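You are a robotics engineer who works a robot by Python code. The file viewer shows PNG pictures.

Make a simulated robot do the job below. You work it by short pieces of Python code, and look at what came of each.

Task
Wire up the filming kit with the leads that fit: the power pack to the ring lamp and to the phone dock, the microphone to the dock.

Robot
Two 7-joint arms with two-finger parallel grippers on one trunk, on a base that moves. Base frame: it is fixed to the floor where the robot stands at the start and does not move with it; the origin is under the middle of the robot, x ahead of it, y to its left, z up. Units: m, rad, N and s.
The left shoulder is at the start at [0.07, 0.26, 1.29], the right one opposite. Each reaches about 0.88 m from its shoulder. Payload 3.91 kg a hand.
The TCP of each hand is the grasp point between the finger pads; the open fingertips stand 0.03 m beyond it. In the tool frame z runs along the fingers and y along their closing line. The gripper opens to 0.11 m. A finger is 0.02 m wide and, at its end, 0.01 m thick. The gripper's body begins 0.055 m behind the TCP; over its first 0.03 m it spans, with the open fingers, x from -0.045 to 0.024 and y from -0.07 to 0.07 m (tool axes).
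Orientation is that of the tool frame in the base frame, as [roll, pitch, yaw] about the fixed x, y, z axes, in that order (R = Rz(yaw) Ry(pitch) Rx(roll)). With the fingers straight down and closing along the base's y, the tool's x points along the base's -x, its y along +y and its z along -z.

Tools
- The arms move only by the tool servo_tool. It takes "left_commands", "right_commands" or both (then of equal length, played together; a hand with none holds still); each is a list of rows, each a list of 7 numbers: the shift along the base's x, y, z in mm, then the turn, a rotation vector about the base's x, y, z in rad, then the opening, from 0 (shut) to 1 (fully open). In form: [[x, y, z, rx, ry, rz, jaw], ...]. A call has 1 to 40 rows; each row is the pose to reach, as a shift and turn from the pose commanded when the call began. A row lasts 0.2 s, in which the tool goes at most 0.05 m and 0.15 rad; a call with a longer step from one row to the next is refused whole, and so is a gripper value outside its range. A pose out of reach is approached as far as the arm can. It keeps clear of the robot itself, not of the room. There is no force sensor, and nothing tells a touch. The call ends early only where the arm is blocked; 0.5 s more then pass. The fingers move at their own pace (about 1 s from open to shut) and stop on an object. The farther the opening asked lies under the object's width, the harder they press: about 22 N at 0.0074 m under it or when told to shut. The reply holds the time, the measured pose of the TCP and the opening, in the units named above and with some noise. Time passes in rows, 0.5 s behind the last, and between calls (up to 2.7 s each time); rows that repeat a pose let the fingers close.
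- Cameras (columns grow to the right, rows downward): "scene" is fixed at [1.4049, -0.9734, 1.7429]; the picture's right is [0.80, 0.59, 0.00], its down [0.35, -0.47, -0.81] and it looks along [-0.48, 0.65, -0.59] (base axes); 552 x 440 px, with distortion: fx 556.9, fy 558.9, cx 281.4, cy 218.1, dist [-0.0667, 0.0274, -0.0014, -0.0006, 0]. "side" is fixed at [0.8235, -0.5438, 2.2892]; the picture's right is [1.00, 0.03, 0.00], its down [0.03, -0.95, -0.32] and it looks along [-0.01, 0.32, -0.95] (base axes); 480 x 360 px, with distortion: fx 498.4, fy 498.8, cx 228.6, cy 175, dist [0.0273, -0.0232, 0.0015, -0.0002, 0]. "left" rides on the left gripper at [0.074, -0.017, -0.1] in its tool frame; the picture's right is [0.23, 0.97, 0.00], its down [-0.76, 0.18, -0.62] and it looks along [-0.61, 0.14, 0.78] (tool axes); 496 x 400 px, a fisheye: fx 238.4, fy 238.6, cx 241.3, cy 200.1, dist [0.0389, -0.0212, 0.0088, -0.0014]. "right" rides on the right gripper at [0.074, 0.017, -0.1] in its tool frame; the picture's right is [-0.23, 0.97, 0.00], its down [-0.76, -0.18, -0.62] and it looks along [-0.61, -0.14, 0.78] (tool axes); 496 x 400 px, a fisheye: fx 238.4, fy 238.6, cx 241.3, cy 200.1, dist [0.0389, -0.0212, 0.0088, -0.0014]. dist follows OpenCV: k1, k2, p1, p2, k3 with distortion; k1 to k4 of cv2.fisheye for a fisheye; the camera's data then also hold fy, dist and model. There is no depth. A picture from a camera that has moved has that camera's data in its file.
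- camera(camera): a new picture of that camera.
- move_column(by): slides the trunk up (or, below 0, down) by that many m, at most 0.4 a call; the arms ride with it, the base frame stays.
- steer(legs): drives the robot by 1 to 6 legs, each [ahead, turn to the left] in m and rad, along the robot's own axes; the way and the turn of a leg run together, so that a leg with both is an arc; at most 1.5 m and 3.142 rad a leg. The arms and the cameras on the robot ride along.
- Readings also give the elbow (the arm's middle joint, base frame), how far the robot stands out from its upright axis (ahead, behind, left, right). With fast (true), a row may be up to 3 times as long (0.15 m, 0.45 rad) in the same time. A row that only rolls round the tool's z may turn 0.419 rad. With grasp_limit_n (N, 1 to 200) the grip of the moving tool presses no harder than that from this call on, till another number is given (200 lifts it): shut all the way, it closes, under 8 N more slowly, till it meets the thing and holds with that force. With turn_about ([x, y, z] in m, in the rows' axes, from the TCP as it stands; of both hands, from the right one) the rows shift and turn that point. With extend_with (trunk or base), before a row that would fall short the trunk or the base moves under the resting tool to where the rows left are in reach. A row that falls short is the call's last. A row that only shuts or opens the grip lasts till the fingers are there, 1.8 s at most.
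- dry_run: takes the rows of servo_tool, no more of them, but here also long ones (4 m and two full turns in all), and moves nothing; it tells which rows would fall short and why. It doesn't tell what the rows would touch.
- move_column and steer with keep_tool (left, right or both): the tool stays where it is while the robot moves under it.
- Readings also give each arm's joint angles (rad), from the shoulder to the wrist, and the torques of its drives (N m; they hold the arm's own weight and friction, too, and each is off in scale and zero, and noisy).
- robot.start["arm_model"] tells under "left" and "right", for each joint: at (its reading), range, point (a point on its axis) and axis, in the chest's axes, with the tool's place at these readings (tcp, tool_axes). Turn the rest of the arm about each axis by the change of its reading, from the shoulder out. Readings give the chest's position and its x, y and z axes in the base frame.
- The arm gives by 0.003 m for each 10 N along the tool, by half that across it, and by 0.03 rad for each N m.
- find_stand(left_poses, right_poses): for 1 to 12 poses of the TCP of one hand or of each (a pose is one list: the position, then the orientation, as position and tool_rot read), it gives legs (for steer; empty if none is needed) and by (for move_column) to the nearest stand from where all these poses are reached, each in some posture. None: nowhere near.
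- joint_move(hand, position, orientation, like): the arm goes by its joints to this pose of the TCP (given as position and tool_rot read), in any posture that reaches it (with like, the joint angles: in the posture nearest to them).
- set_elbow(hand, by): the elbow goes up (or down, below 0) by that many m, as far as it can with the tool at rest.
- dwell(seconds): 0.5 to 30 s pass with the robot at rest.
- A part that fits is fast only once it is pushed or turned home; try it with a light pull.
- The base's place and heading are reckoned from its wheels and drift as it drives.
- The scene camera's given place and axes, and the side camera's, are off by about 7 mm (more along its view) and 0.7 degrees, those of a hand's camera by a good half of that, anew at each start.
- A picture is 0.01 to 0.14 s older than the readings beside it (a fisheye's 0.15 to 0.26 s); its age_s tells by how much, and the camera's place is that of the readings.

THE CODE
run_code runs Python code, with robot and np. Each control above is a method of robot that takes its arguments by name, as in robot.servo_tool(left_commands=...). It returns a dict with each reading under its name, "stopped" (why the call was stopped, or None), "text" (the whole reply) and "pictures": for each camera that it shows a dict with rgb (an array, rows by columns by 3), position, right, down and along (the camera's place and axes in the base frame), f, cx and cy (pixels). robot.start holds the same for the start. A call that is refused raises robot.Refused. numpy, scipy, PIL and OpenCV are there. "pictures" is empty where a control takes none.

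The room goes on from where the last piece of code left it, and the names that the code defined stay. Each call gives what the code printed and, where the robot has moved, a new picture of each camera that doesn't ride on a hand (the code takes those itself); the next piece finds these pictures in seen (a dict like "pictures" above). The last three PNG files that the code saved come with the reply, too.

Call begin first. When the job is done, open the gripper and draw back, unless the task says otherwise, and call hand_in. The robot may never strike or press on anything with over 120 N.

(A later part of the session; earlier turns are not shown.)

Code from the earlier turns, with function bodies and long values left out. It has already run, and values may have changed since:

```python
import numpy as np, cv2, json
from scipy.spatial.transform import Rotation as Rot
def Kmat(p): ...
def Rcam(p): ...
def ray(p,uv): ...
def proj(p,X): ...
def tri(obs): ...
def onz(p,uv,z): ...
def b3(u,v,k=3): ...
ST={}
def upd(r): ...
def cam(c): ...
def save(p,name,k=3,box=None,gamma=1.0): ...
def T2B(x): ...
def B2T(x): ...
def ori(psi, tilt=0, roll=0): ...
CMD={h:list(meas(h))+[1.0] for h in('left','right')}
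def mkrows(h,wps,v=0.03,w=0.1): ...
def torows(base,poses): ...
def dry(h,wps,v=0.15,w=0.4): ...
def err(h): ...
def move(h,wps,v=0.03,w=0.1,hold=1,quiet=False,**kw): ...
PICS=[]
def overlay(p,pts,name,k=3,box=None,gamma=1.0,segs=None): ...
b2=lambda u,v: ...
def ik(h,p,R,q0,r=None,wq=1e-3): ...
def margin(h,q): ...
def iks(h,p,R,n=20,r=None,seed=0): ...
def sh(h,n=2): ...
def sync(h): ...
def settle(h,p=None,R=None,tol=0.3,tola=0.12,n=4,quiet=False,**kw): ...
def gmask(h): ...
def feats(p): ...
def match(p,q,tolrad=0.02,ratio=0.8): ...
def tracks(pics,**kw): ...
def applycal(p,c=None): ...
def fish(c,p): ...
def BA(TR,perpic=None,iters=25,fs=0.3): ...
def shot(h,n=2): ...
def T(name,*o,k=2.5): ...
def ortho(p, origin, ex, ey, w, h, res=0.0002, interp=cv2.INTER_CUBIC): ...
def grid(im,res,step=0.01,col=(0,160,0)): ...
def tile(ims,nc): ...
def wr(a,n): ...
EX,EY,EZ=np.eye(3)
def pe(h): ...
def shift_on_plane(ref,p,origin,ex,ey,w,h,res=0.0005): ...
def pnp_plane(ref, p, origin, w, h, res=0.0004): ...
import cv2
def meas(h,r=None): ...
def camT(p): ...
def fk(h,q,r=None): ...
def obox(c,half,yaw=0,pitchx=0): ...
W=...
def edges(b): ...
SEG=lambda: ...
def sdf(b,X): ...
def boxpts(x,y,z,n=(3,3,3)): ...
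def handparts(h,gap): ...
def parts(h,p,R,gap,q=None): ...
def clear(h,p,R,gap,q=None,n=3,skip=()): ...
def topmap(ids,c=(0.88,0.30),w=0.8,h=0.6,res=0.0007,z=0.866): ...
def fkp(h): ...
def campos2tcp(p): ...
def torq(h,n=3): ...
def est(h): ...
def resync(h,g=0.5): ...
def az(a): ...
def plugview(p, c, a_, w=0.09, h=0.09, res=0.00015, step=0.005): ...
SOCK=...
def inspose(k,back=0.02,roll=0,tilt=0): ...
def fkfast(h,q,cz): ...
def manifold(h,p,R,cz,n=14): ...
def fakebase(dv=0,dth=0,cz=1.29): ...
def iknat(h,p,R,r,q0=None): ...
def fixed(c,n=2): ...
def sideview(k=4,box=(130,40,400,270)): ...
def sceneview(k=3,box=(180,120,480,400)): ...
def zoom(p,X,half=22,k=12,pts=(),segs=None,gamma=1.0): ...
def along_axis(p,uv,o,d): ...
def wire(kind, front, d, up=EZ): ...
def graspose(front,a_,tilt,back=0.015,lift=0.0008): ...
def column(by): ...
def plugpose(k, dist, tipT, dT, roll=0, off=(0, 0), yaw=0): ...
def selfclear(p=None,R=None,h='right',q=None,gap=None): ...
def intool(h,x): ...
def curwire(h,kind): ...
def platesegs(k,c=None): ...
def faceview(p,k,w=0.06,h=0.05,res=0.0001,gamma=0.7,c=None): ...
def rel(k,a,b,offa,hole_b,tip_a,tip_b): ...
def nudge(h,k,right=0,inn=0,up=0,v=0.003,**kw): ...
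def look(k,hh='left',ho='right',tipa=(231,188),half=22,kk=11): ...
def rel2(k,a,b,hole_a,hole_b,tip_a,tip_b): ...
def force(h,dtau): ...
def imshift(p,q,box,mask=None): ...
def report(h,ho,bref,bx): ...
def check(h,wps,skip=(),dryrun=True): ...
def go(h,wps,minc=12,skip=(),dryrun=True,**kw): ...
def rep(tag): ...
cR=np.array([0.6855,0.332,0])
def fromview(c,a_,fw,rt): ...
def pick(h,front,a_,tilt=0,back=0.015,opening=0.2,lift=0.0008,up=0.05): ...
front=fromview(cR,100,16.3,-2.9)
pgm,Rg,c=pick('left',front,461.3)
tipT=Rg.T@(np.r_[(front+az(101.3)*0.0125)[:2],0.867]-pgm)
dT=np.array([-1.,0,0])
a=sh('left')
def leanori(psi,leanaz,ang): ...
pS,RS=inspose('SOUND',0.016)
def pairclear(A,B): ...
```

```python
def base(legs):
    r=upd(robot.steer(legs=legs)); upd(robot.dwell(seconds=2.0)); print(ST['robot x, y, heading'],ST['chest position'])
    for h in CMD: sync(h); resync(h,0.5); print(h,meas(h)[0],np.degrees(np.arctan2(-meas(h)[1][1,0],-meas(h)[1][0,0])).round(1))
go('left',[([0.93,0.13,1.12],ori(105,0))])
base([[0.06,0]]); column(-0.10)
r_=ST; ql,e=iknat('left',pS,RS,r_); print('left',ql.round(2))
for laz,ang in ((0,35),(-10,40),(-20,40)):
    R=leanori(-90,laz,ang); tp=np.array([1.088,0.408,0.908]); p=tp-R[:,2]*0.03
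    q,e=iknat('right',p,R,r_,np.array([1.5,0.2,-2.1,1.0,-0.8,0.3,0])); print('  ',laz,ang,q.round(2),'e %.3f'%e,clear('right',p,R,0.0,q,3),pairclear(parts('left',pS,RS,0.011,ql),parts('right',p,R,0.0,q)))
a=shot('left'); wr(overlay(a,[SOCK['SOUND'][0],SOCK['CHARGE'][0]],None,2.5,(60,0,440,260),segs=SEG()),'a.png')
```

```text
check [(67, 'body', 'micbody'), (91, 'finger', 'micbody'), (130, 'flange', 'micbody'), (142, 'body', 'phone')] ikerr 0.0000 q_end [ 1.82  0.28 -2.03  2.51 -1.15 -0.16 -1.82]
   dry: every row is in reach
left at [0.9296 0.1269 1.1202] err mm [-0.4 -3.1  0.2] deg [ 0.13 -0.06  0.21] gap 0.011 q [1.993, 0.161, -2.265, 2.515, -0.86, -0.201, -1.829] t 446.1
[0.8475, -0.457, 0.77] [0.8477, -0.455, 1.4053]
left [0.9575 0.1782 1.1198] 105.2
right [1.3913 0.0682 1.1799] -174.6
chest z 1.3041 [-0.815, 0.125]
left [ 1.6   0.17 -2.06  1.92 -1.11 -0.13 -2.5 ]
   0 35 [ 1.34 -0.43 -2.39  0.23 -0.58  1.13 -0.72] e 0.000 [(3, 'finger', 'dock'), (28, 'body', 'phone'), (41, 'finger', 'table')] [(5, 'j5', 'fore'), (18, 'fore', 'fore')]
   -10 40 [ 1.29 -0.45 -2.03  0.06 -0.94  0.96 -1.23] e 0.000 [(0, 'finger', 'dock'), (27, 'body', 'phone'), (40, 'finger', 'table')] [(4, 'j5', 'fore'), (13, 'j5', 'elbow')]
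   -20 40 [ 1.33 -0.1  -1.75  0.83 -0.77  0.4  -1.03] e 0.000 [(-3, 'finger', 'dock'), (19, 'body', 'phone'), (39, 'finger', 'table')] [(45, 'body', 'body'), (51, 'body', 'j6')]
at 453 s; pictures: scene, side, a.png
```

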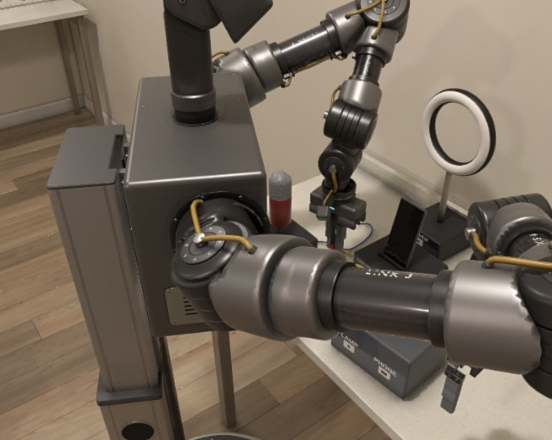

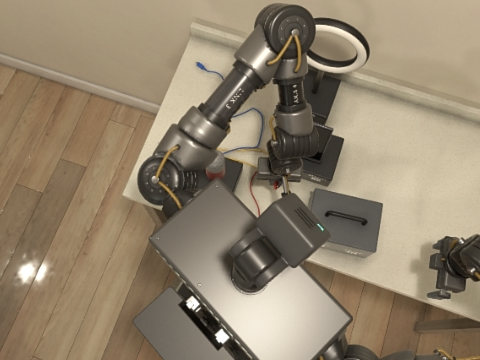

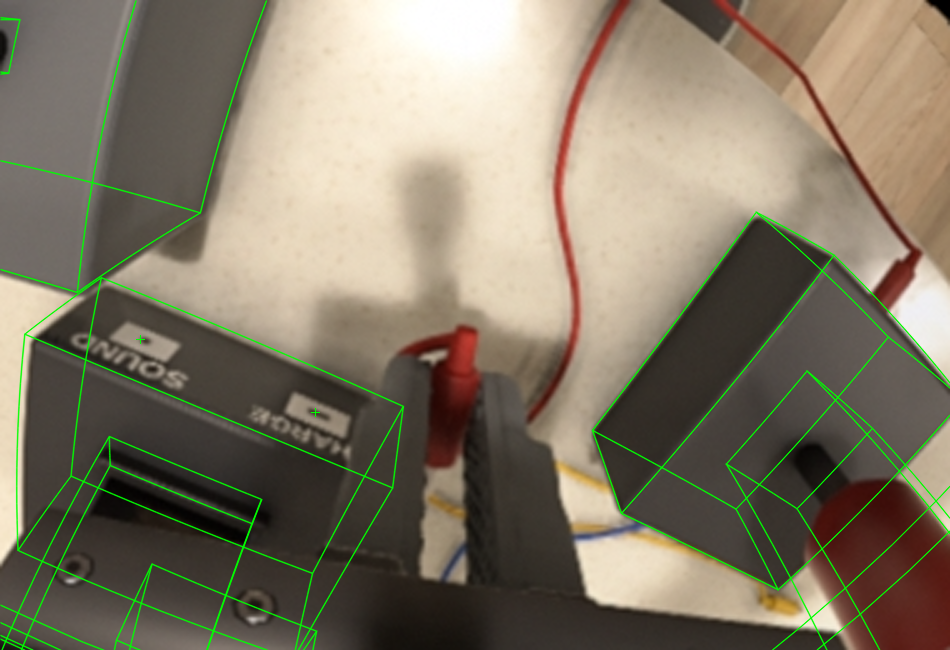

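```python
pS0,RS=plugpose('SOUND',0.012,tipT,dT,off=(-0.035,0)); print(pS0)
go('left',[([0.96,0.12,0.99],ori(100,0)),([0.965,0.11,0.935],ori(92,0)),([0.99,0.19,0.928],RS),(pS0,RS)],minc=8,v=0.015); resync('left'); a=sh('left')
wr(tile([overlay(a,[SOCK['SOUND'][0],SOCK['CHARGE'][0]],None,4,(130,80,330,245),0.7),zoom(a,(233,192),20,16,gamma=.7)],2),'a.png')
```

```text
[1.0325 0.2157 0.9267]
check [(13, 'body', 'pack'), (19, 'finger', 'pack'), (30, 'finger', 'dock'), (36, 'finger', 'table')] ikerr 0.0107 q_end [ 1.87 -0.06 -2.54  2.1  -0.56 -0.15 -2.31]
   dry: left hand would fall short: row 1 (row 1: joint 3, 4 at its end (1 is at the shoulder); short by 0.052 m and 0.087 rad; another posture of the arm reaches the last pose; with extend_with the robot looks for a place from which the rows are in reach)
Traceback (most recent call last):
  File "code88", line 3, in <module>
    go('left',[([0.96,0.12,0.99],ori(100,0)),([0.965,0.11,0.935],ori(92,0)),([0.99,0.19,0.928],RS),(pS0,RS)],minc=8,v=0.015); resync('left'); a=sh('left')
    ~~^^^^^^^^^^^^^^^^^^^^^^^^^^^^^^^^^^^^^^^^^^^^^^^^^^^^^^^^^^^^^^^^^^^^^^^^^^^^^^^^^^^^^^^^^^^^^^^^^^^^^^^^^^^^^^^^^^^^^^
  File "code75", line 15, in go
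    if c_<minc: raise RuntimeError('not moved: clearance %s'%c_)
                ^^^^^^^^^^^^^^^^^^^^^^^^^^^^^^^^^^^^^^^^^^^^^^^^
RuntimeError: not moved: clearance -999
at 453 s; pictures: scene, side
```

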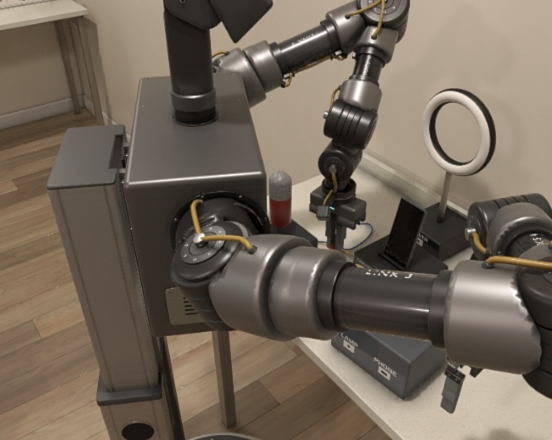

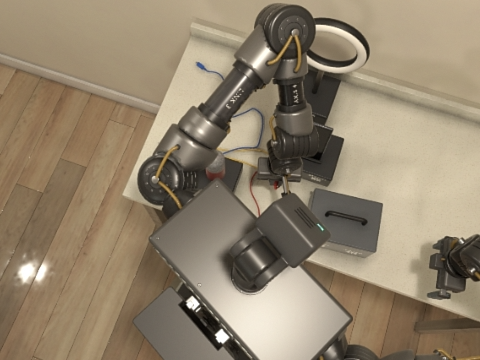

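```python
go('left',[([0.975,0.17,0.96],ori(98,0)),([0.985,0.135,0.93],ori(92,0)),([0.995,0.19,0.928],RS),(pS0,RS)],minc=8,v=0.015); resync('left'); a=sh('left')
wr(tile([overlay(a,[SOCK['SOUND'][0],SOCK['CHARGE'][0]],None,4,(130,80,330,245),0.7),zoom(a,(233,192),20,16,gamma=.7)],2),'a.png')
```

```text
check [(13, 'body', 'pack'), (19, 'finger', 'pack'), (30, 'finger', 'dock'), (36, 'finger', 'table')] ikerr 0.0000 q_end [ 1.75  0.09 -2.32  2.1  -0.84 -0.18 -2.35]
   dry: every row is in reach
left at [1.0295 0.2174 0.9265] err mm [-3.   1.7 -0.2] deg [ 0.11 -0.15  0.03] gap 0.011 q [1.688, 0.157, -2.187, 2.107, -0.99, -0.192, -2.367] t 457.1
zoom pic 121 x0,y0,k 213 172 16
at 458 s; pictures: scene, side, a.png
```

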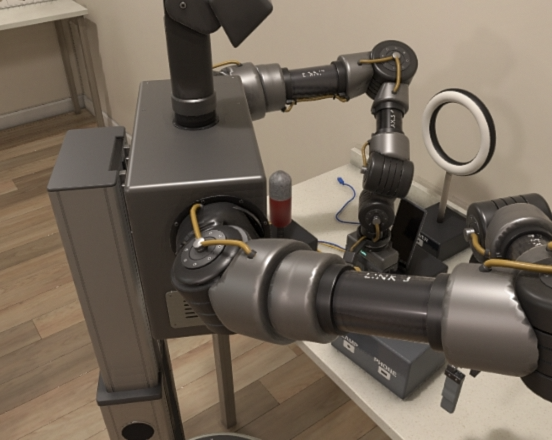

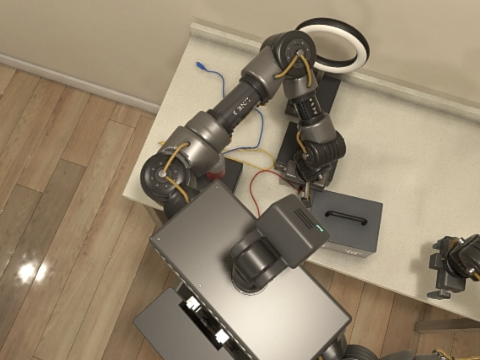

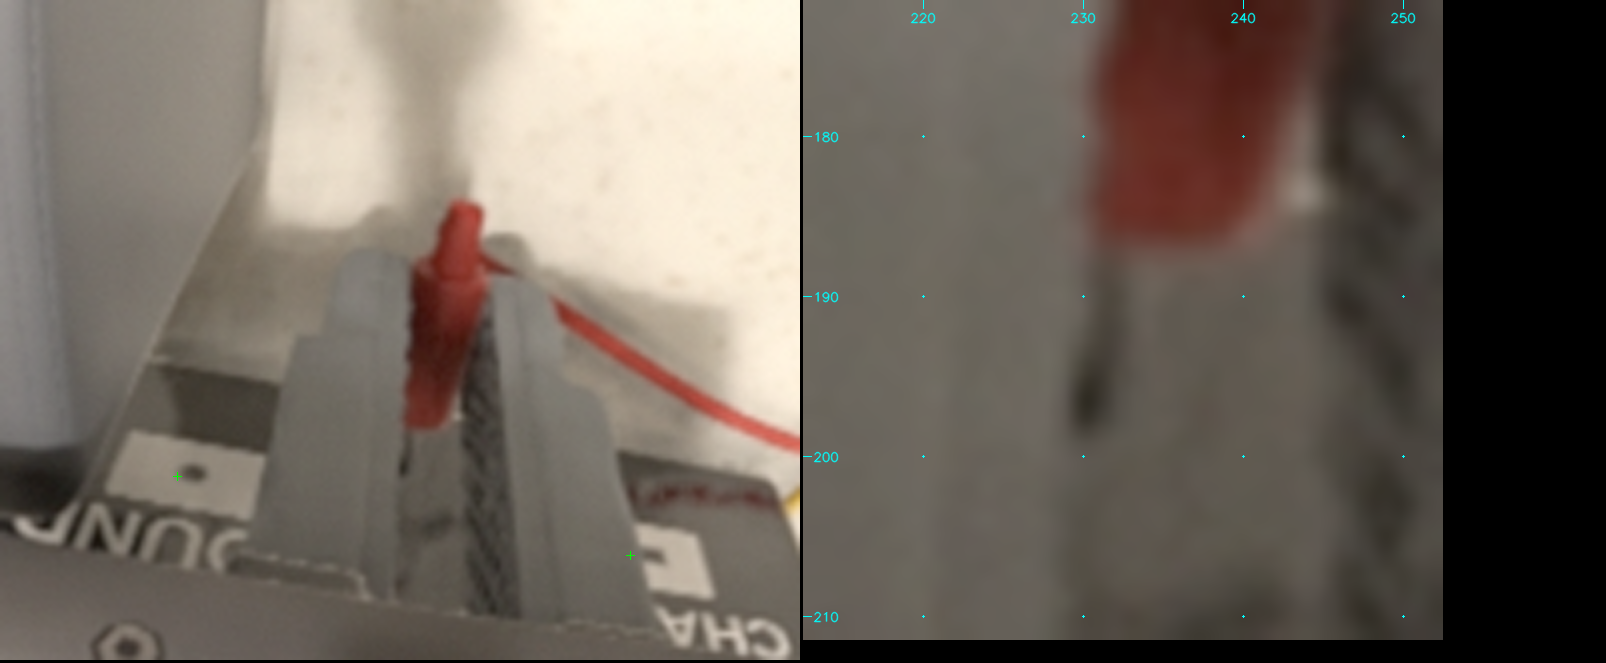

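```python
def rel1(k,a,hole,tipx,depth,dz=0):
    # both rays cut with level planes; depth = camera height over the tip, dz = tip height over the hole
    c,a_=SOCK[k]; rt_=ray(a,tipx); rh=ray(a,hole); Tp=rt_*depth/-rt_[2]; H=rh*(depth+dz)/-rh[2]; d=(Tp-H)*1000
    print('tip-hole: right %.2f, in %.2f (up %.1f assumed)'%(d@az(a_-90),d@az(a_),dz*1000),'hole at',a['position']+H); return d@az(a_-90),d@az(a_)
print('fk',fkp('left'),'est',est('left'),'cam',a['position'])
tipx=(230.0,198.7); rr,ii=rel1('SOUND',a,(177.9,197.9),tipx,0.1298)
def turnabout(h,ang,pt,axis=EZ):
    p,R,_=CMD[h]; Q=Rot.from_rotvec(np.array(axis)*np.radians(ang)).as_matrix(); c=p+R@pt; return c-Q@R@pt,Q@R
p_,R_=turnabout('left',-9,tipT)
p_=p_+np.array([-rr-8,-ii-5,0])/1000
go('left',[(CMD['left'][0]+[0,0.005,0],),(p_,R_)],minc=5,v=0.006); a=sh('left')
wr(tile([overlay(a,[],None,4,(130,80,330,245),0.7),zoom(a,(228,195),20,16,gamma=.7)],2),'a.png')
```

```text
fk [1.0302 0.2172 0.9276] est [1.03   0.2174 0.927 ] cam [1.0447 0.145  1.0316]
tip-hole: right -36.23, in -7.59 (up 0.0 assumed) hole at [1.0646 0.2549 0.9018]
check [(-1, 'finger', 'pack'), (13, 'body', 'pack'), (24, 'finger', 'dock'), (27, 'body', 'phone')] ikerr 0.0000 q_end [ 1.69  0.11 -2.18  2.03 -0.98 -0.14 -2.54]
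   dry: every row is in reach
Traceback (most recent call last):
  File "code90", line 12, in <module>
    go('left',[(CMD['left'][0]+[0,0.005,0],),(p_,R_)],minc=5,v=0.006); a=sh('left')
    ~~^^^^^^^^^^^^^^^^^^^^^^^^^^^^^^^^^^^^^^^^^^^^^^^^^^^^^^^^^^^^^^^
  File "code75", line 15, in go
    if c_<minc: raise RuntimeError('not moved: clearance %s'%c_)
                ^^^^^^^^^^^^^^^^^^^^^^^^^^^^^^^^^^^^^^^^^^^^^^^^
RuntimeError: not moved: clearance -1
at 458 s; pictures: scene, side
```

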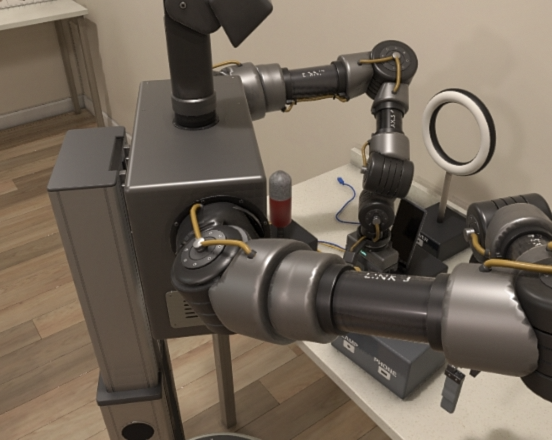

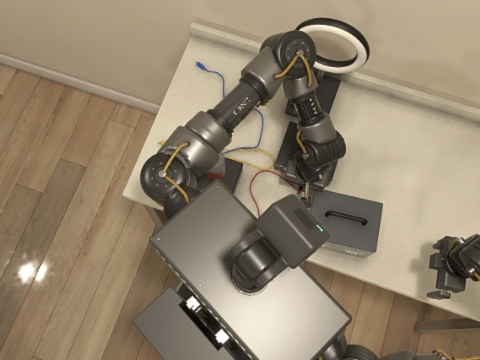

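```python
ims=[]
for z,cc in ((0.865,[1.07,0.21]),(0.967,[1.07,0.21])):
    im=ortho(a,[cc[0],cc[1],z],EX,EY,0.06,0.06,0.00012); ims.append(grid((255*(im/255.)**0.7).astype(np.uint8),0.00012,0.005))
wr(tile(ims,2),'a.png')
```

```text
at 458 s; pictures: a.png
```

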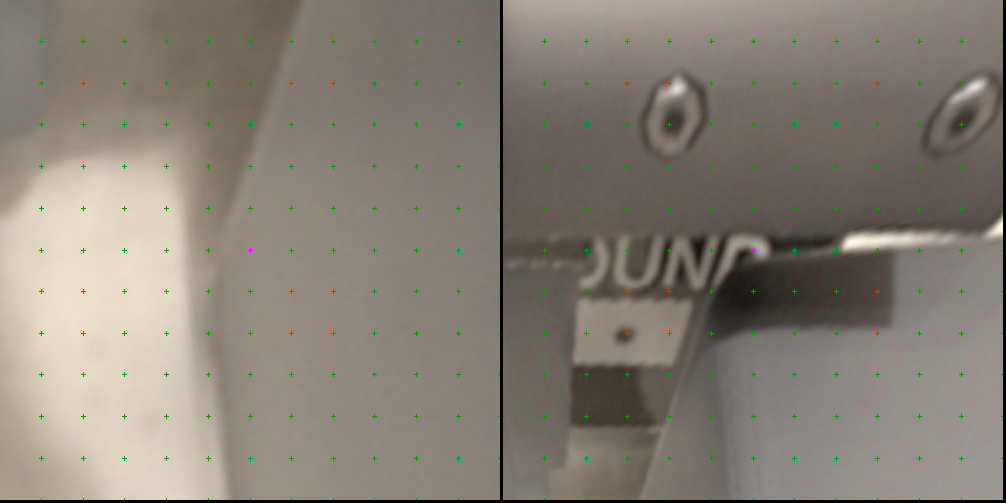

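```python
W['pack']=obox([1.1655,0.148,0.916],[0.094,0.068,0.053],5); W['handle']=obox([1.1655,0.148,0.985],[0.055,0.008,0.02],5); W['dock']=obox([1.023,0.3245,0.896],[0.084,0.0685,0.034])
SOCK['SOUND']=(np.array([1.0646,0.2549,0.902]),90); SOCK['CHARGE']=(np.array([0.9798,0.2549,0.902]),90)
p_,R_=turnabout('left',-5,tipT)
p_=p_+np.array([14,-ii-3.0,0])/1000
move('left',[(p_,R_)],v=0.004); a=sh('left'); tq0=torq('left',2)
print(clear('left',est('left')+[0.02,0,0],R_,0.011))
wr(tile([overlay(a,[],None,4,(130,80,330,245),0.7),zoom(a,(214,197),24,14,gamma=.7)],2),'a.png')
```

```text
left at [1.0429 0.2224 0.928 ] err mm [0.2 1.1 1.1] deg [0.12 0.02 0.04] gap 0.011 q [1.691, 0.141, -2.183, 2.059, -0.984, -0.159, -2.477] t 458.9
[(0, 'finger', 'pack'), (14, 'body', 'pack'), (20, 'finger', 'dock')]
zoom pic 122 x0,y0,k 190 173 14
at 460 s; pictures: scene, side, a.png
```

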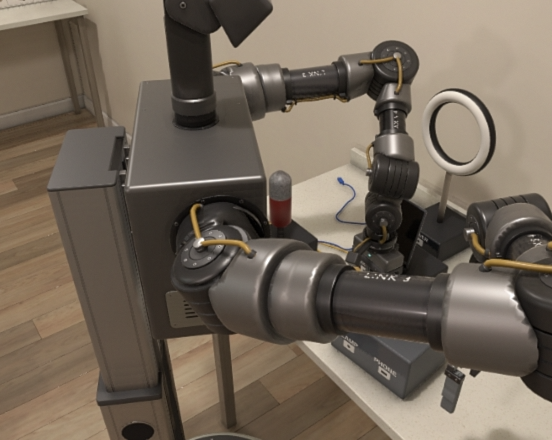

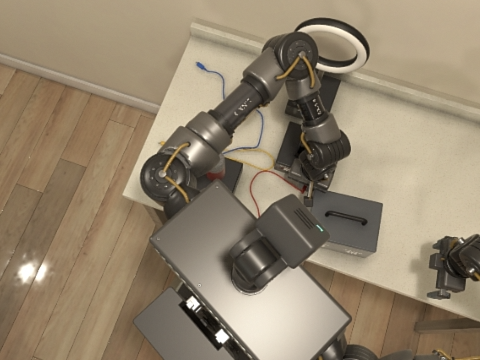

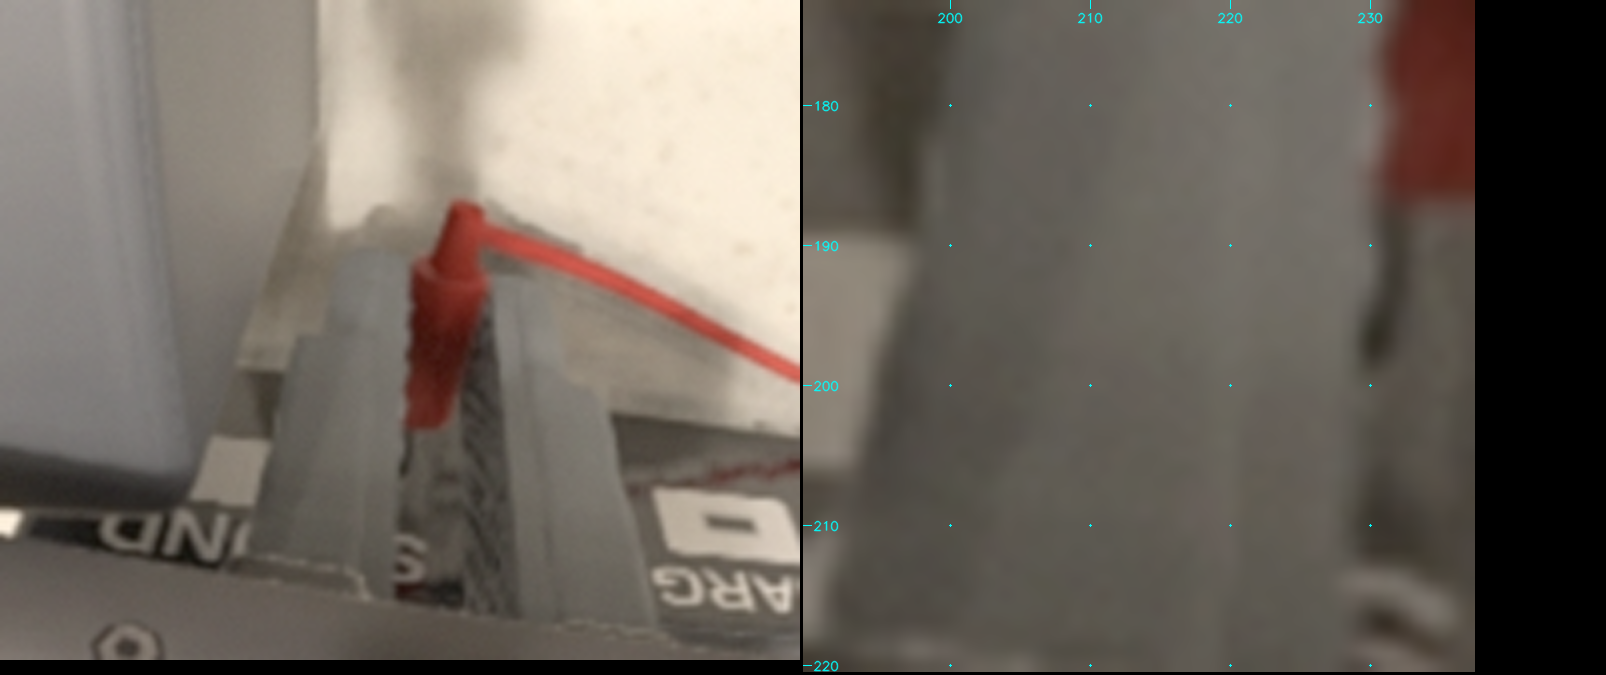

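```python
HOLE={'OUT':(.0045,),'SOUND':(.0045,),'LAMP':(.0065,),'POWER':(.0065,),'PHONE':(.013,.0056),'CHARGE':(.0095,.0036)}
def platefit(p,k,c=None,res=0.0002):
    c=SOCK[k][0] if c is None else c; ex=az(SOCK[k][1]-90)
    im=cv2.cvtColor(ortho(p,c,ex,EZ,0.06,0.05,res),cv2.COLOR_RGB2GRAY).astype(np.float32)
    n=(int(0.0225/res)//2*2,int(0.034/res)//2*2); ys=-(np.arange(n[0])-(n[0]-1)/2)*res; xs=(np.arange(n[1])-(n[1]-1)/2)*res; X,Y=np.meshgrid(xs,ys)
    t=((abs(X)<.0142)&(abs(Y)<.0092)).astype(np.float32); hl=HOLE[k]
    t[(np.hypot(X,Y)<hl[0]/2) if len(hl)==1 else (abs(X)<hl[0]/2)&(abs(Y)<hl[1]/2)]=0
    t=cv2.GaussianBlur(t,(0,0),0.0006/res); m=cv2.matchTemplate(im,t,cv2.TM_CCOEFF_NORMED); y,x=np.unravel_index(m.argmax(),m.shape)
    du=(x+(n[1]-1)/2-(im.shape[1]-1)/2)*res; dz=-(y+(n[0]-1)/2-(im.shape[0]-1)/2)*res
    return proj(p,c+ex*du+EZ*dz),(round(du*1000,1),round(dz*1000,1)),round(float(m.max()),2)
hc,o_,m_=platefit(a,'CHARGE'); print(hc,o_,m_)
rr,ii=rel1('CHARGE',a,hc,tipx,0.1298); print('to SOUND right',rr-84.8,'fk z',fkp('left'))
print(platefit(PICS[12],'CHARGE'),platefit(PICS[12],'SOUND'),platefit(PICS[11],'CHARGE'),platefit(PICS[11],'SOUND'))
```

```text
[312.3242 210.7433] (np.float64(1.6), np.float64(-0.0)) 0.94
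tip-hole: right 61.89, in -2.84 (up 0.0 assumed) hole at [0.9818 0.2543 0.9027]
to SOUND right -22.911346459145484 fk z [1.0427 0.2229 0.9276]
(array([265.2889, 206.4025]), (np.float64(3.2), np.float64(1.8)), 0.99) (array([193.4762, 224.5115]), (np.float64(2.2), np.float64(1.2)), 0.96) (array([265.7037, 184.9055]), (np.float64(2.6), np.float64(2.0)), 0.98) (array([200.0594, 199.9481]), (np.float64(1.4), np.float64(1.4)), 0.95)
at 460 s; pictures: none, as the robot has not moved
```

```python
def F(h='left',n=2): return force(h,torq(h,n)-tq0).round(1)
nudge('left','SOUND',12,0.8,0,quiet=True); print(F()); a=shot('left'); hc,o_,m_=platefit(a,'CHARGE'); rr,ii=rel1('CHARGE',a,hc,tipx,0.1298); print('to SOUND',rr-84.0,fkp('left'))
nudge('left','SOUND',84.0-rr,max(-1,min(1,-2-ii)),0,quiet=True); print(F()); a=shot('left'); hc,o_,m_=platefit(a,'CHARGE'); rr,ii=rel1('CHARGE',a,hc,tipx,0.1298); print('to SOUND',rr-84.0,fkp('left'))
wr(tile([overlay(a,[],None,4,(130,80,360,245),0.7),zoom(a,(233,197),20,16,gamma=.7)],2),'a.png')
```

```text
[ 0.   0.3 -0.1]
tip-hole: right 74.90, in -3.10 (up 0.0 assumed) hole at [0.9792 0.2544 0.9009]
to SOUND -9.096894940084823 [1.0544 0.2237 0.9262]
[ 0.8 -0.1  0.8]
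tip-hole: right 83.02, in -1.44 (up 0.0 assumed) hole at [0.981  0.2546 0.9025]
to SOUND -0.9756149874461357 [1.0632 0.2244 0.9269]
zoom pic 124 x0,y0,k 213 177 16
at 465 s; pictures: scene, side, a.png
```

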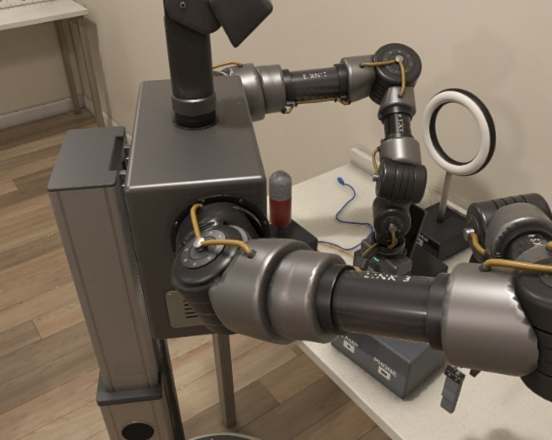

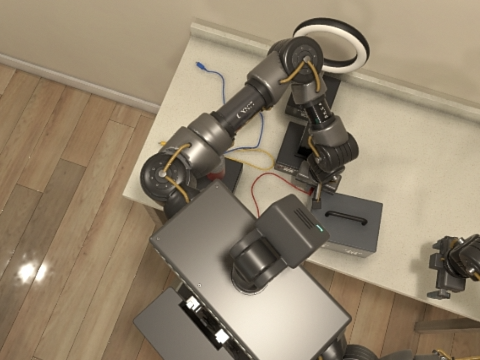

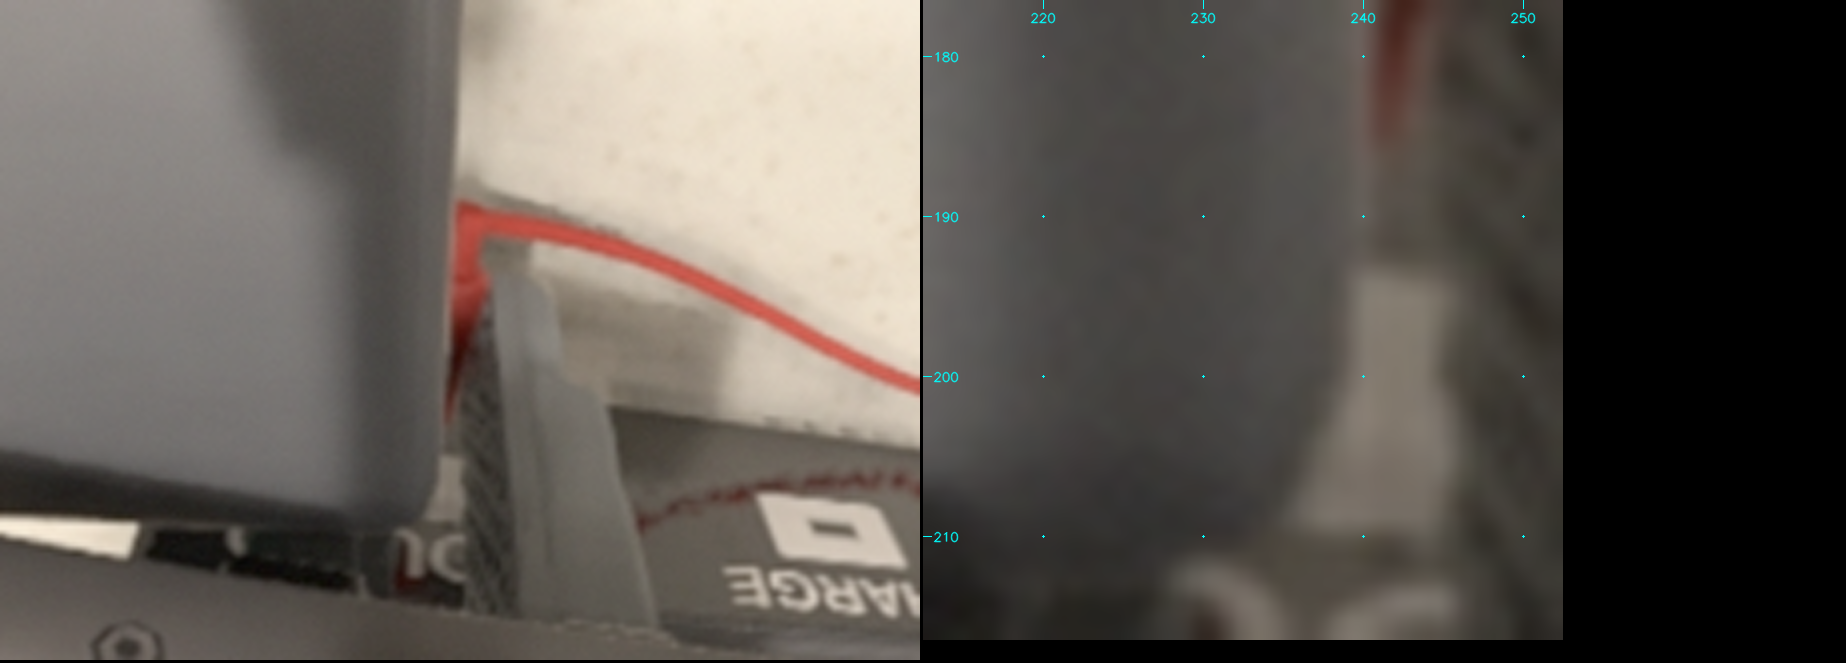

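```python
def facetex(p,k,c,w=0.14,h=0.06,res=0.00015): return ortho(p,c,az(SOCK[k][1]-90),EZ,w,h,res)
def hit(p,uv,k,c):
    n=az(SOCK[k][1]); r_=ray(p,uv); return p['position']+r_*((c-p['position'])@n)/(r_@n)
cs12=hit(PICS[12],platefit(PICS[12],'SOUND')[0],'SOUND',np.array([1.0675,0.2565,0.902]))
Hc=a['position']+ray(a,hc)*0.1298/-ray(a,hc)[2]; Tp=a['position']+ray(a,tipx)*0.1298/-ray(a,tipx)[2]
cnow=np.array([Tp[0],Hc[1],Hc[2]])
A=facetex(PICS[12],'SOUND',cs12+[-0.04,0,0.005]); B=facetex(a,'SOUND',cnow+[-0.04,0,0.005])
g_=lambda im:grid((255*(im/255.)**0.7).astype(np.uint8),0.00015,0.005)
wr(tile([g_(A),g_(B)],1),'a.png')
```

```text
at 465 s; pictures: a.png
```

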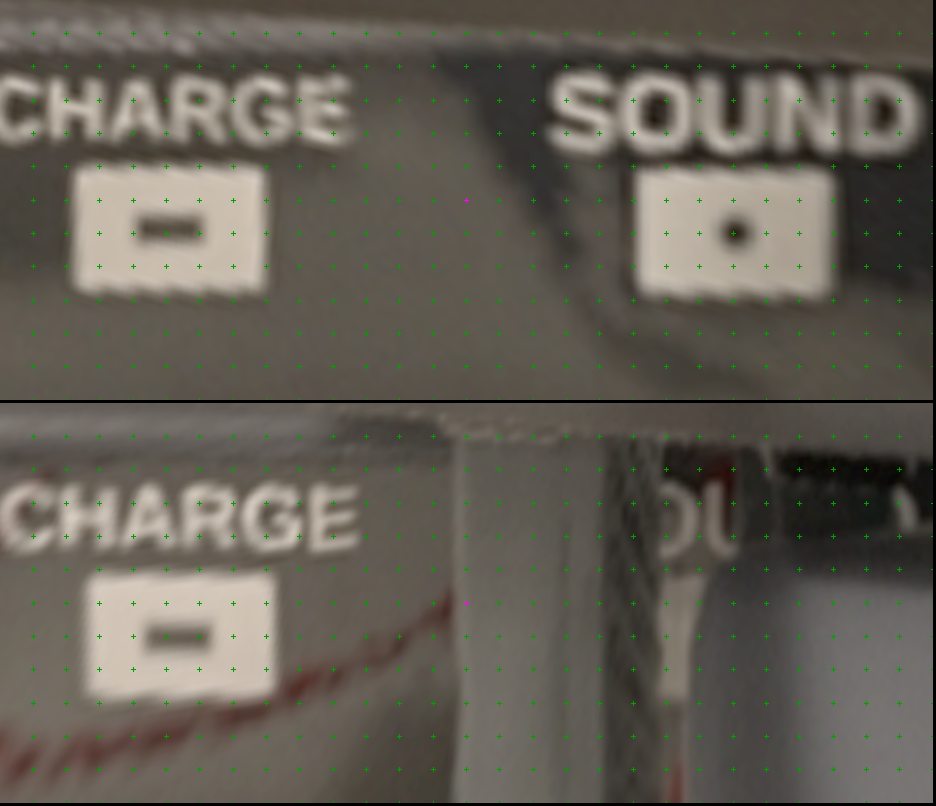

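```python
def trackC():
    a=shot('left'); hc,o_,m_=platefit(a,'CHARGE'); rt_=ray(a,tipx); rh=ray(a,hc); d=(rt_*0.1298/-rt_[2]-rh*0.1298/-rh[2])*1000
    print('   right %.2f in %.2f'%(d[0]-84.35,d[1]),'m',m_,'fk',(fkp('left')*1000).round(1),'cmd',(CMD['left'][0]*1000).round(1)); return a
nudge('left','SOUND',1.3,0,0,quiet=True); print(F()); a=trackC()
for i in range(3):
    nudge('left','SOUND',0,2,0,v=0.001,quiet=True); f=F(); print(f); a=trackC()
    if f[1]>4.5: break
```

```text
[ 3.2 -0.1  0.2]
   right -1.07 in -1.33 m 0.98 fk [1063.4  225.   926.8] cmd [1065.1  223.1  926.9]
[2.6 0.2 0.8]
   right -0.44 in 0.19 m 0.98 fk [1063.9  225.9  926.8] cmd [1065.1  225.1  926.9]
[2.7 0.1 0.6]
   right 0.18 in 1.55 m 0.98 fk [1065.1  227.9  926.8] cmd [1065.1  227.1  926.9]
[1.8 3.2 1.2]
   right 0.16 in 2.01 m 0.98 fk [1064.1  227.8  924.9] cmd [1065.1  229.1  926.9]
at 472 s; pictures: scene, side
```

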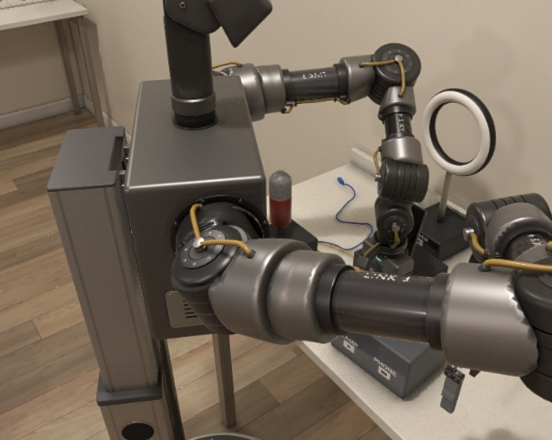

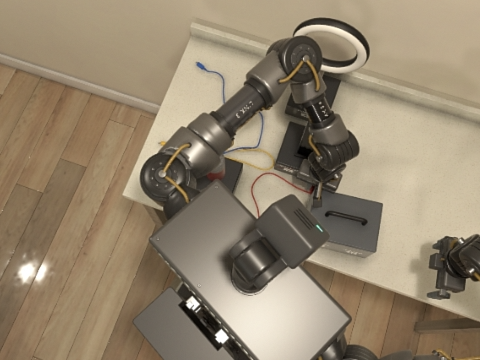

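```python
for i in range(2):
    nudge('left','SOUND',0,1.8,0,v=0.001,quiet=True); f=F(); print(f); a=trackC()
    if f[1]>5.5: break
wr(overlay(a,[],None,4,(130,80,360,245),0.7),'a.png')
```

```text
[3.1 5.6 2.9]
   right -0.45 in 2.15 m 0.98 fk [1064.   228.3  925.2] cmd [1065.1  230.9  926.9]
at 473 s; pictures: scene, side, a.png
```

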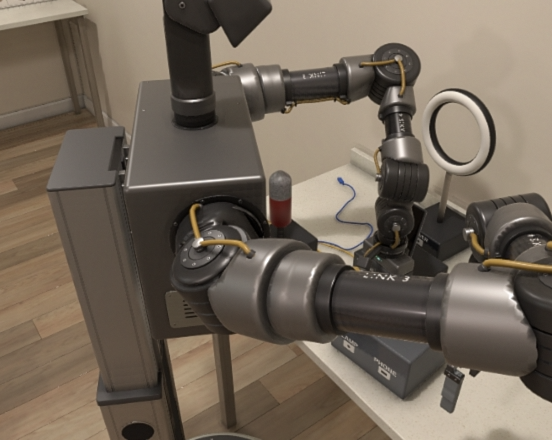

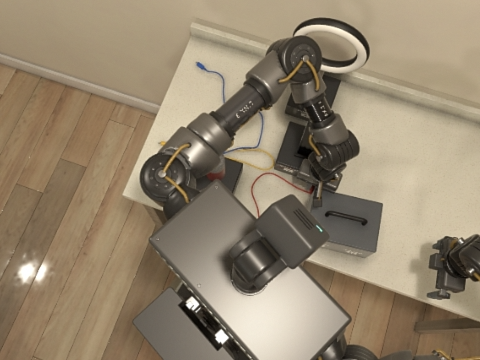

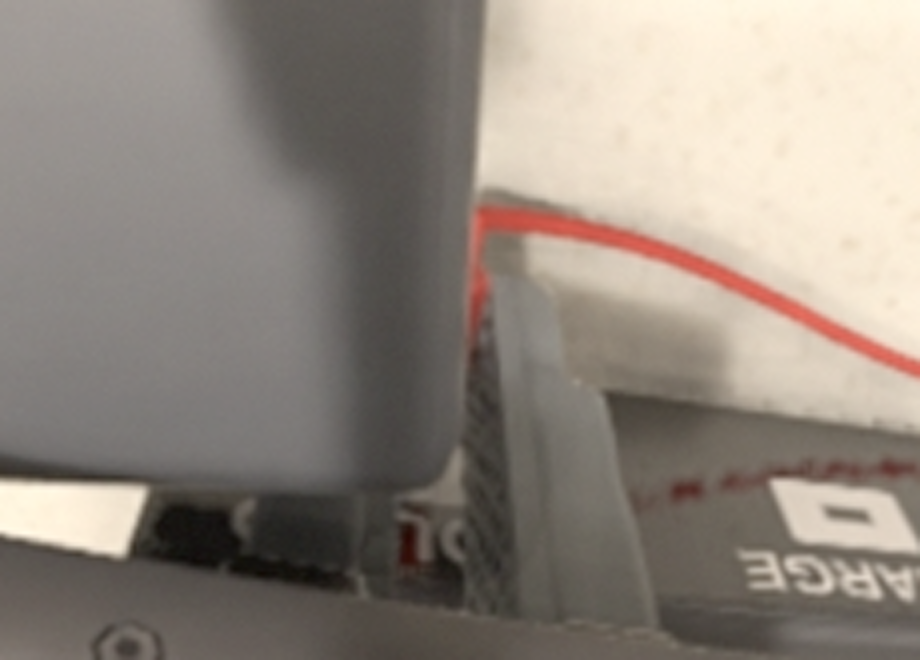

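```python
nudge('left','SOUND',-0.5,-2.8,0,v=0.001,quiet=True); print(F()); a=trackC()
def campose(h,cpos,psi,tilt,roll=0):
    R=ori(psi,tilt,roll); sy=0.017 if h=='right' else -0.017
    return np.array(cpos)-R@np.array([0.074,sy,-0.1]),R
po,Ro=campose('right',[1.29,0.232,1.04],-182,30); print(po)
w=[([1.33,0.20,1.10],ori(-180,10),1.0),(po+[0.05,0,0.05],Ro),(po,Ro)]; check('right',w)
```

```text
[1.1 0.2 3.7]
   right -0.01 in 2.82 m 0.98 fk [1064.2  229.2  925.1] cmd [1064.6  228.1  926.9]
[1.1766 0.253  0.9904]
check [(-10, 'finger', 'pack'), (20, 'finger', 'handle'), (23, 'left body', 'right finger'), (30, 'body', 'handle')] ikerr 0.0000 q_end [ 1.56  0.26 -1.83  1.61 -0.89  0.3   0.95]
   dry: every row is in reach
at 475 s; pictures: scene, side
```

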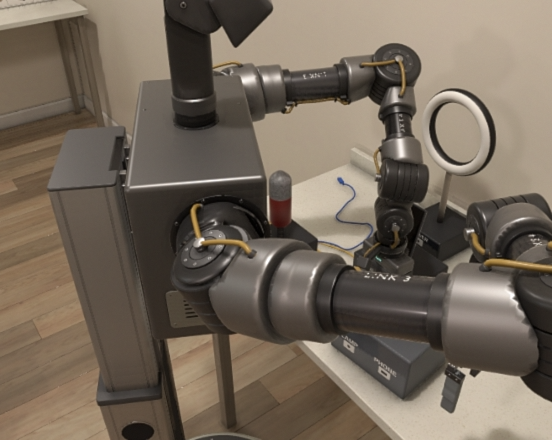

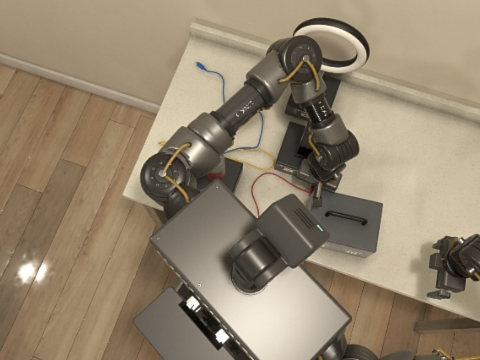

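```python
nudge('left','SOUND',-0.3,0.5,-1.6,v=0.001,quiet=True); print(F()); a=trackC()
p_,R_=turnabout('left',2.5,tipT+[0.003,0,0]); move('left',[(p_+[0,0.002,0],R_)],v=0.001,quiet=True); print(F()); a=trackC()
p_,R_=turnabout('left',2.5,tipT+[0.005,0,0]); move('left',[(p_+[0,0.0015,0],R_)],v=0.001,quiet=True); print(F()); a=trackC()
```

```text
[2.4 1.7 0.3]
   right 0.24 in 2.60 m 0.98 fk [1064.2  228.9  924. ] cmd [1064.3  228.6  925.3]
[-0.3  2.6  0.7]
   right -0.20 in 3.82 m 0.98 fk [1065.5  230.6  924.7] cmd [1065.4  230.5  925.3]
[-0.2  2.7  1.2]
   right -0.47 in 6.03 m 0.98 fk [1065.8  232.3  924. ] cmd [1066.5  232.   925.3]
at 481 s; pictures: scene, side
```

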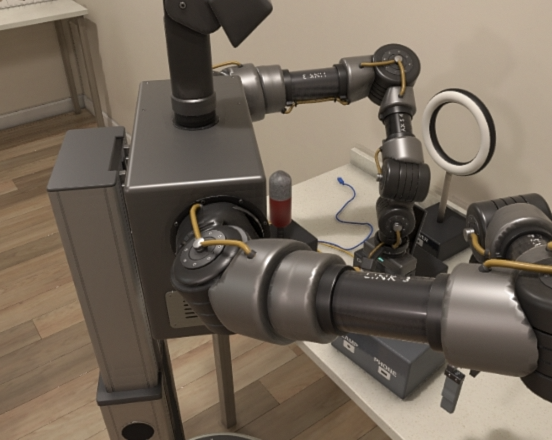

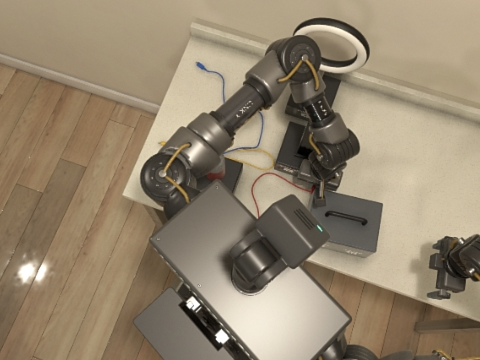

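```python
Rb=leanori(-90,-18,40); tp=np.array([1.085,0.412,0.908]); pb=tp-Rb[:,2]*0.03
print(clear('right',pb,Rb,0.0))
w=[([1.32,0.20,1.08],ori(-140,0),0.0),([1.22,0.34,1.03],leanori(-95,-18,30)),(pb+[0.03,0.012,0.035],Rb),(pb+[0,0.008,0],Rb)]
go('right',w,minc=6,v=0.025); resync('right'); b=sh('right')
wr(overlay(b,[],None,2.5,(60,0,440,260),0.8,segs=edges(W['dock'])+edges(W['lamp'])),'a.png')
```

```text
[(3, 'finger', 'dock'), (19, 'body', 'phone'), (39, 'finger', 'table')]
check [(10, 'finger', 'dock'), (24, 'body', 'phone'), (36, 'finger', 'lamp'), (39, 'finger', 'table')] ikerr 0.0000 q_end [ 1.42 -0.17 -2.05  0.79 -0.51  0.6  -0.77]
   dry: every row is in reach
right at [1.1027 0.4152 0.9299] err mm [-0.7  1.1 -1.1] deg [ 0.16 -0.18  0.09] gap 0.0 q [1.417, -0.166, -2.037, 0.789, -0.52, 0.59, -0.782] t 486.0
at 487 s; pictures: scene, side, a.png
```

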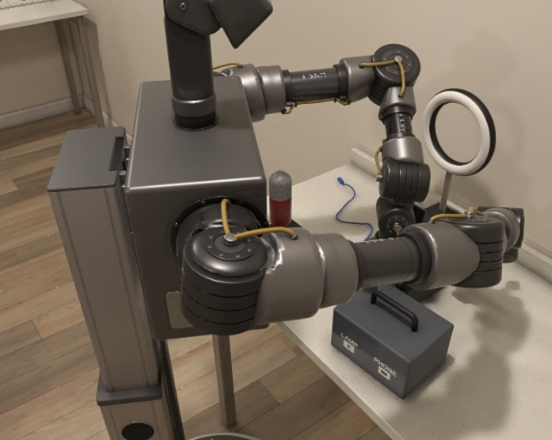

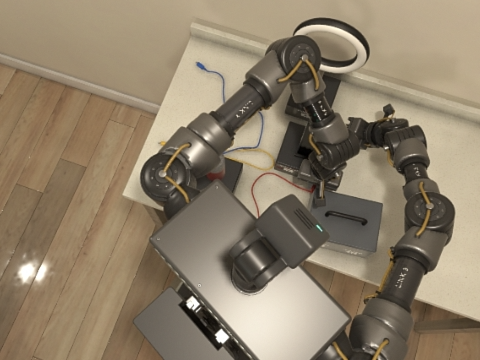

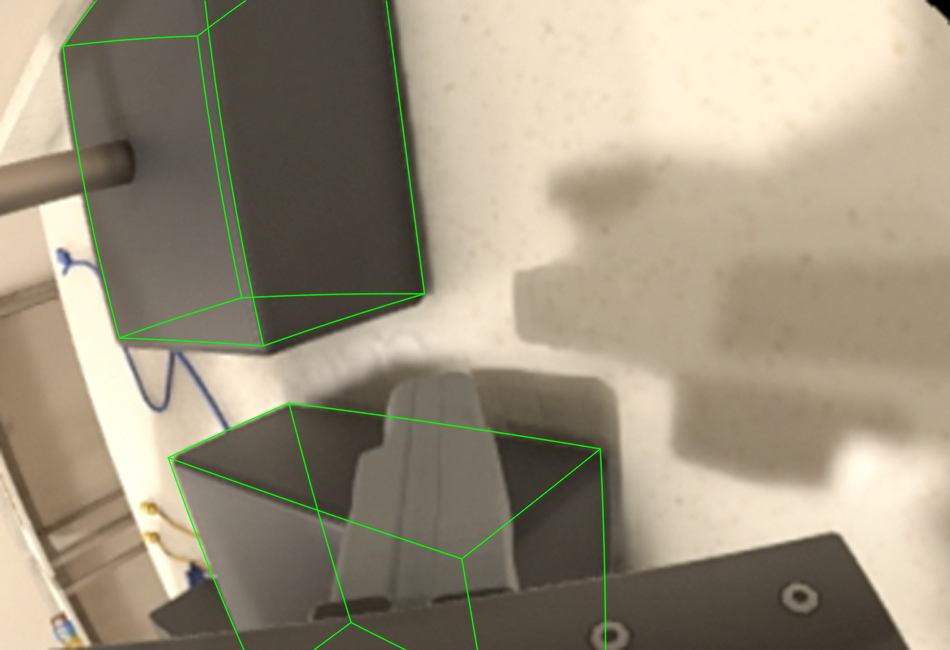

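```python
def touch(h,dirv,step=0.0015,n=12,thr=3.0):
    t0=torq(h,2); dirv=np.array(dirv,float)
    for i in range(n):
        move(h,[(CMD[h][0]+dirv*step,)],v=0.002,quiet=True); f=force(h,torq(h,1)-t0)
        if f@dirv>thr:
            f=force(h,torq(h,2)-t0)
            if f@dirv>thr*0.8: break
    print('touch',i,f.round(1),(fkp(h)*1000).round(1),(CMD[h][0]*1000).round(1)); return t0
move('right',[(pb+[0,0.002,0],)],v=0.003,quiet=True)
tqr=touch('right',[0,-1,0],n=8); print(F()); a=trackC()
for i in range(5):
    nudge('left','SOUND',0,2.2,0,v=0.001,quiet=True); f=F(); print(f,'Fr',force('right',np.array(ST['right_joint torques'])-tqr).round(1)); a=trackC()
    if f[1]>14: break
```

```text
touch 1 [ 0.  -5.3  0.1] [1102.6  407.   931.4] [1103.3  405.   931. ]
[ 0.2  2.7 -0.4]
   right -0.30 in 6.51 m 0.97 fk [1066.5  233.7  924.8] cmd [1066.5  232.   925.3]
[ 0.2  4.6 -0.6] Fr [-0.1 -5.5  0.3]
   right -0.20 in 7.95 m 0.97 fk [1066.2  234.4  924.9] cmd [1066.5  234.2  925.3]
[0.7 6.6 0. ] Fr [-0.5 -5.8  0.2]
   right -0.24 in 8.68 m 0.97 fk [1066.4  235.8  925.1] cmd [1066.5  236.4  925.3]
[ 0.7  9.8 -0.7] Fr [ 0.1 -7.2  1.8]
   right -0.56 in 9.67 m 0.97 fk [1066.5  237.   925.3] cmd [1066.5  238.6  925.3]
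[ 0.8  7.9 -2.7] Fr [-0.4 -6.6  0.6]
   right -0.25 in 13.02 m 0.97 fk [1066.4  239.6  924.8] cmd [1066.5  240.8  925.3]
[ 0.8  9.1 -2.7] Fr [ 0.  -6.9  1.5]
   right -0.33 in 14.05 m 0.97 fk [1066.4  241.1  924.9] cmd [1066.5  243.   925.3]
at 502 s; pictures: scene, side
```

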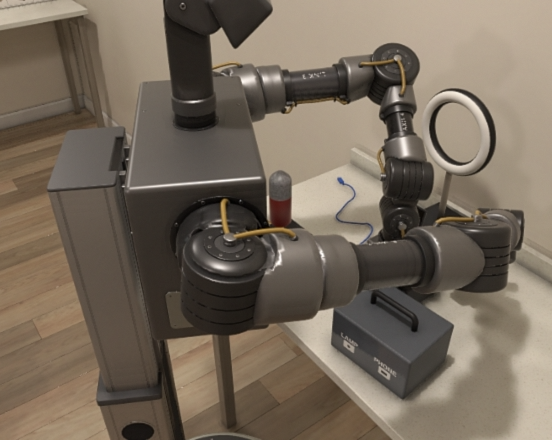

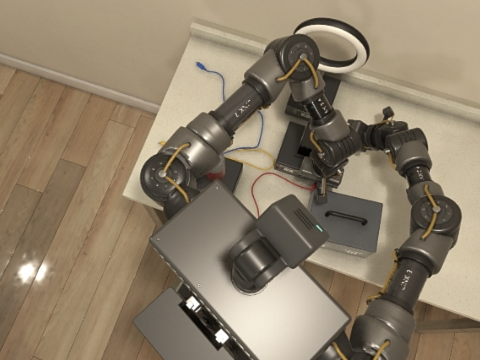

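```python
for i in range(3):
    nudge('left','SOUND',0,1.8,0.3,v=0.001,quiet=True); f=F(); print(f,'Fr',force('right',np.array(ST['right_joint torques'])-tqr).round(1)); a=trackC()
    if f[1]>15: break
def unload(h,k,target=0,n=6,track=None):
    d=az(SOCK[k][1])
    for i in range(n):
        f=F(h)@d
        if f<target+1.0: break
        nudge(h,k,0,-float(np.clip((f-target)*0.33,0.8,4)),0,v=0.002,quiet=True)
    print('force now',F(h))
unload('left','SOUND',2); move('right',[(CMD['right'][0]+[0,0.012,0],)],v=0.004,quiet=True); a=trackC()
unload('left','SOUND',-4.5); a=trackC()
```

```text
[ 0.8 12.6 -2.8] Fr [ 0.9 -8.3  2.8]
   right -0.70 in 14.23 m 0.97 fk [1065.5  241.   925.5] cmd [1066.5  244.8  925.6]
[ 0.  15.4  0.2] Fr [ 0.1 -8.4  2.1]
   right -1.14 in 14.07 m 0.97 fk [1065.3  240.3  925.6] cmd [1066.5  246.6  925.9]
force now [ 0.9 -2.2 -0.6]
   right 0.34 in 14.28 m 0.97 fk [1065.9  239.8  923.7] cmd [1066.5  238.3  925.9]
force now [-0.2 -4.7  0.2]
   right 0.35 in 14.33 m 0.97 fk [1066.   240.2  923.6] cmd [1066.5  237.5  925.9]
at 519 s; pictures: scene, side
```

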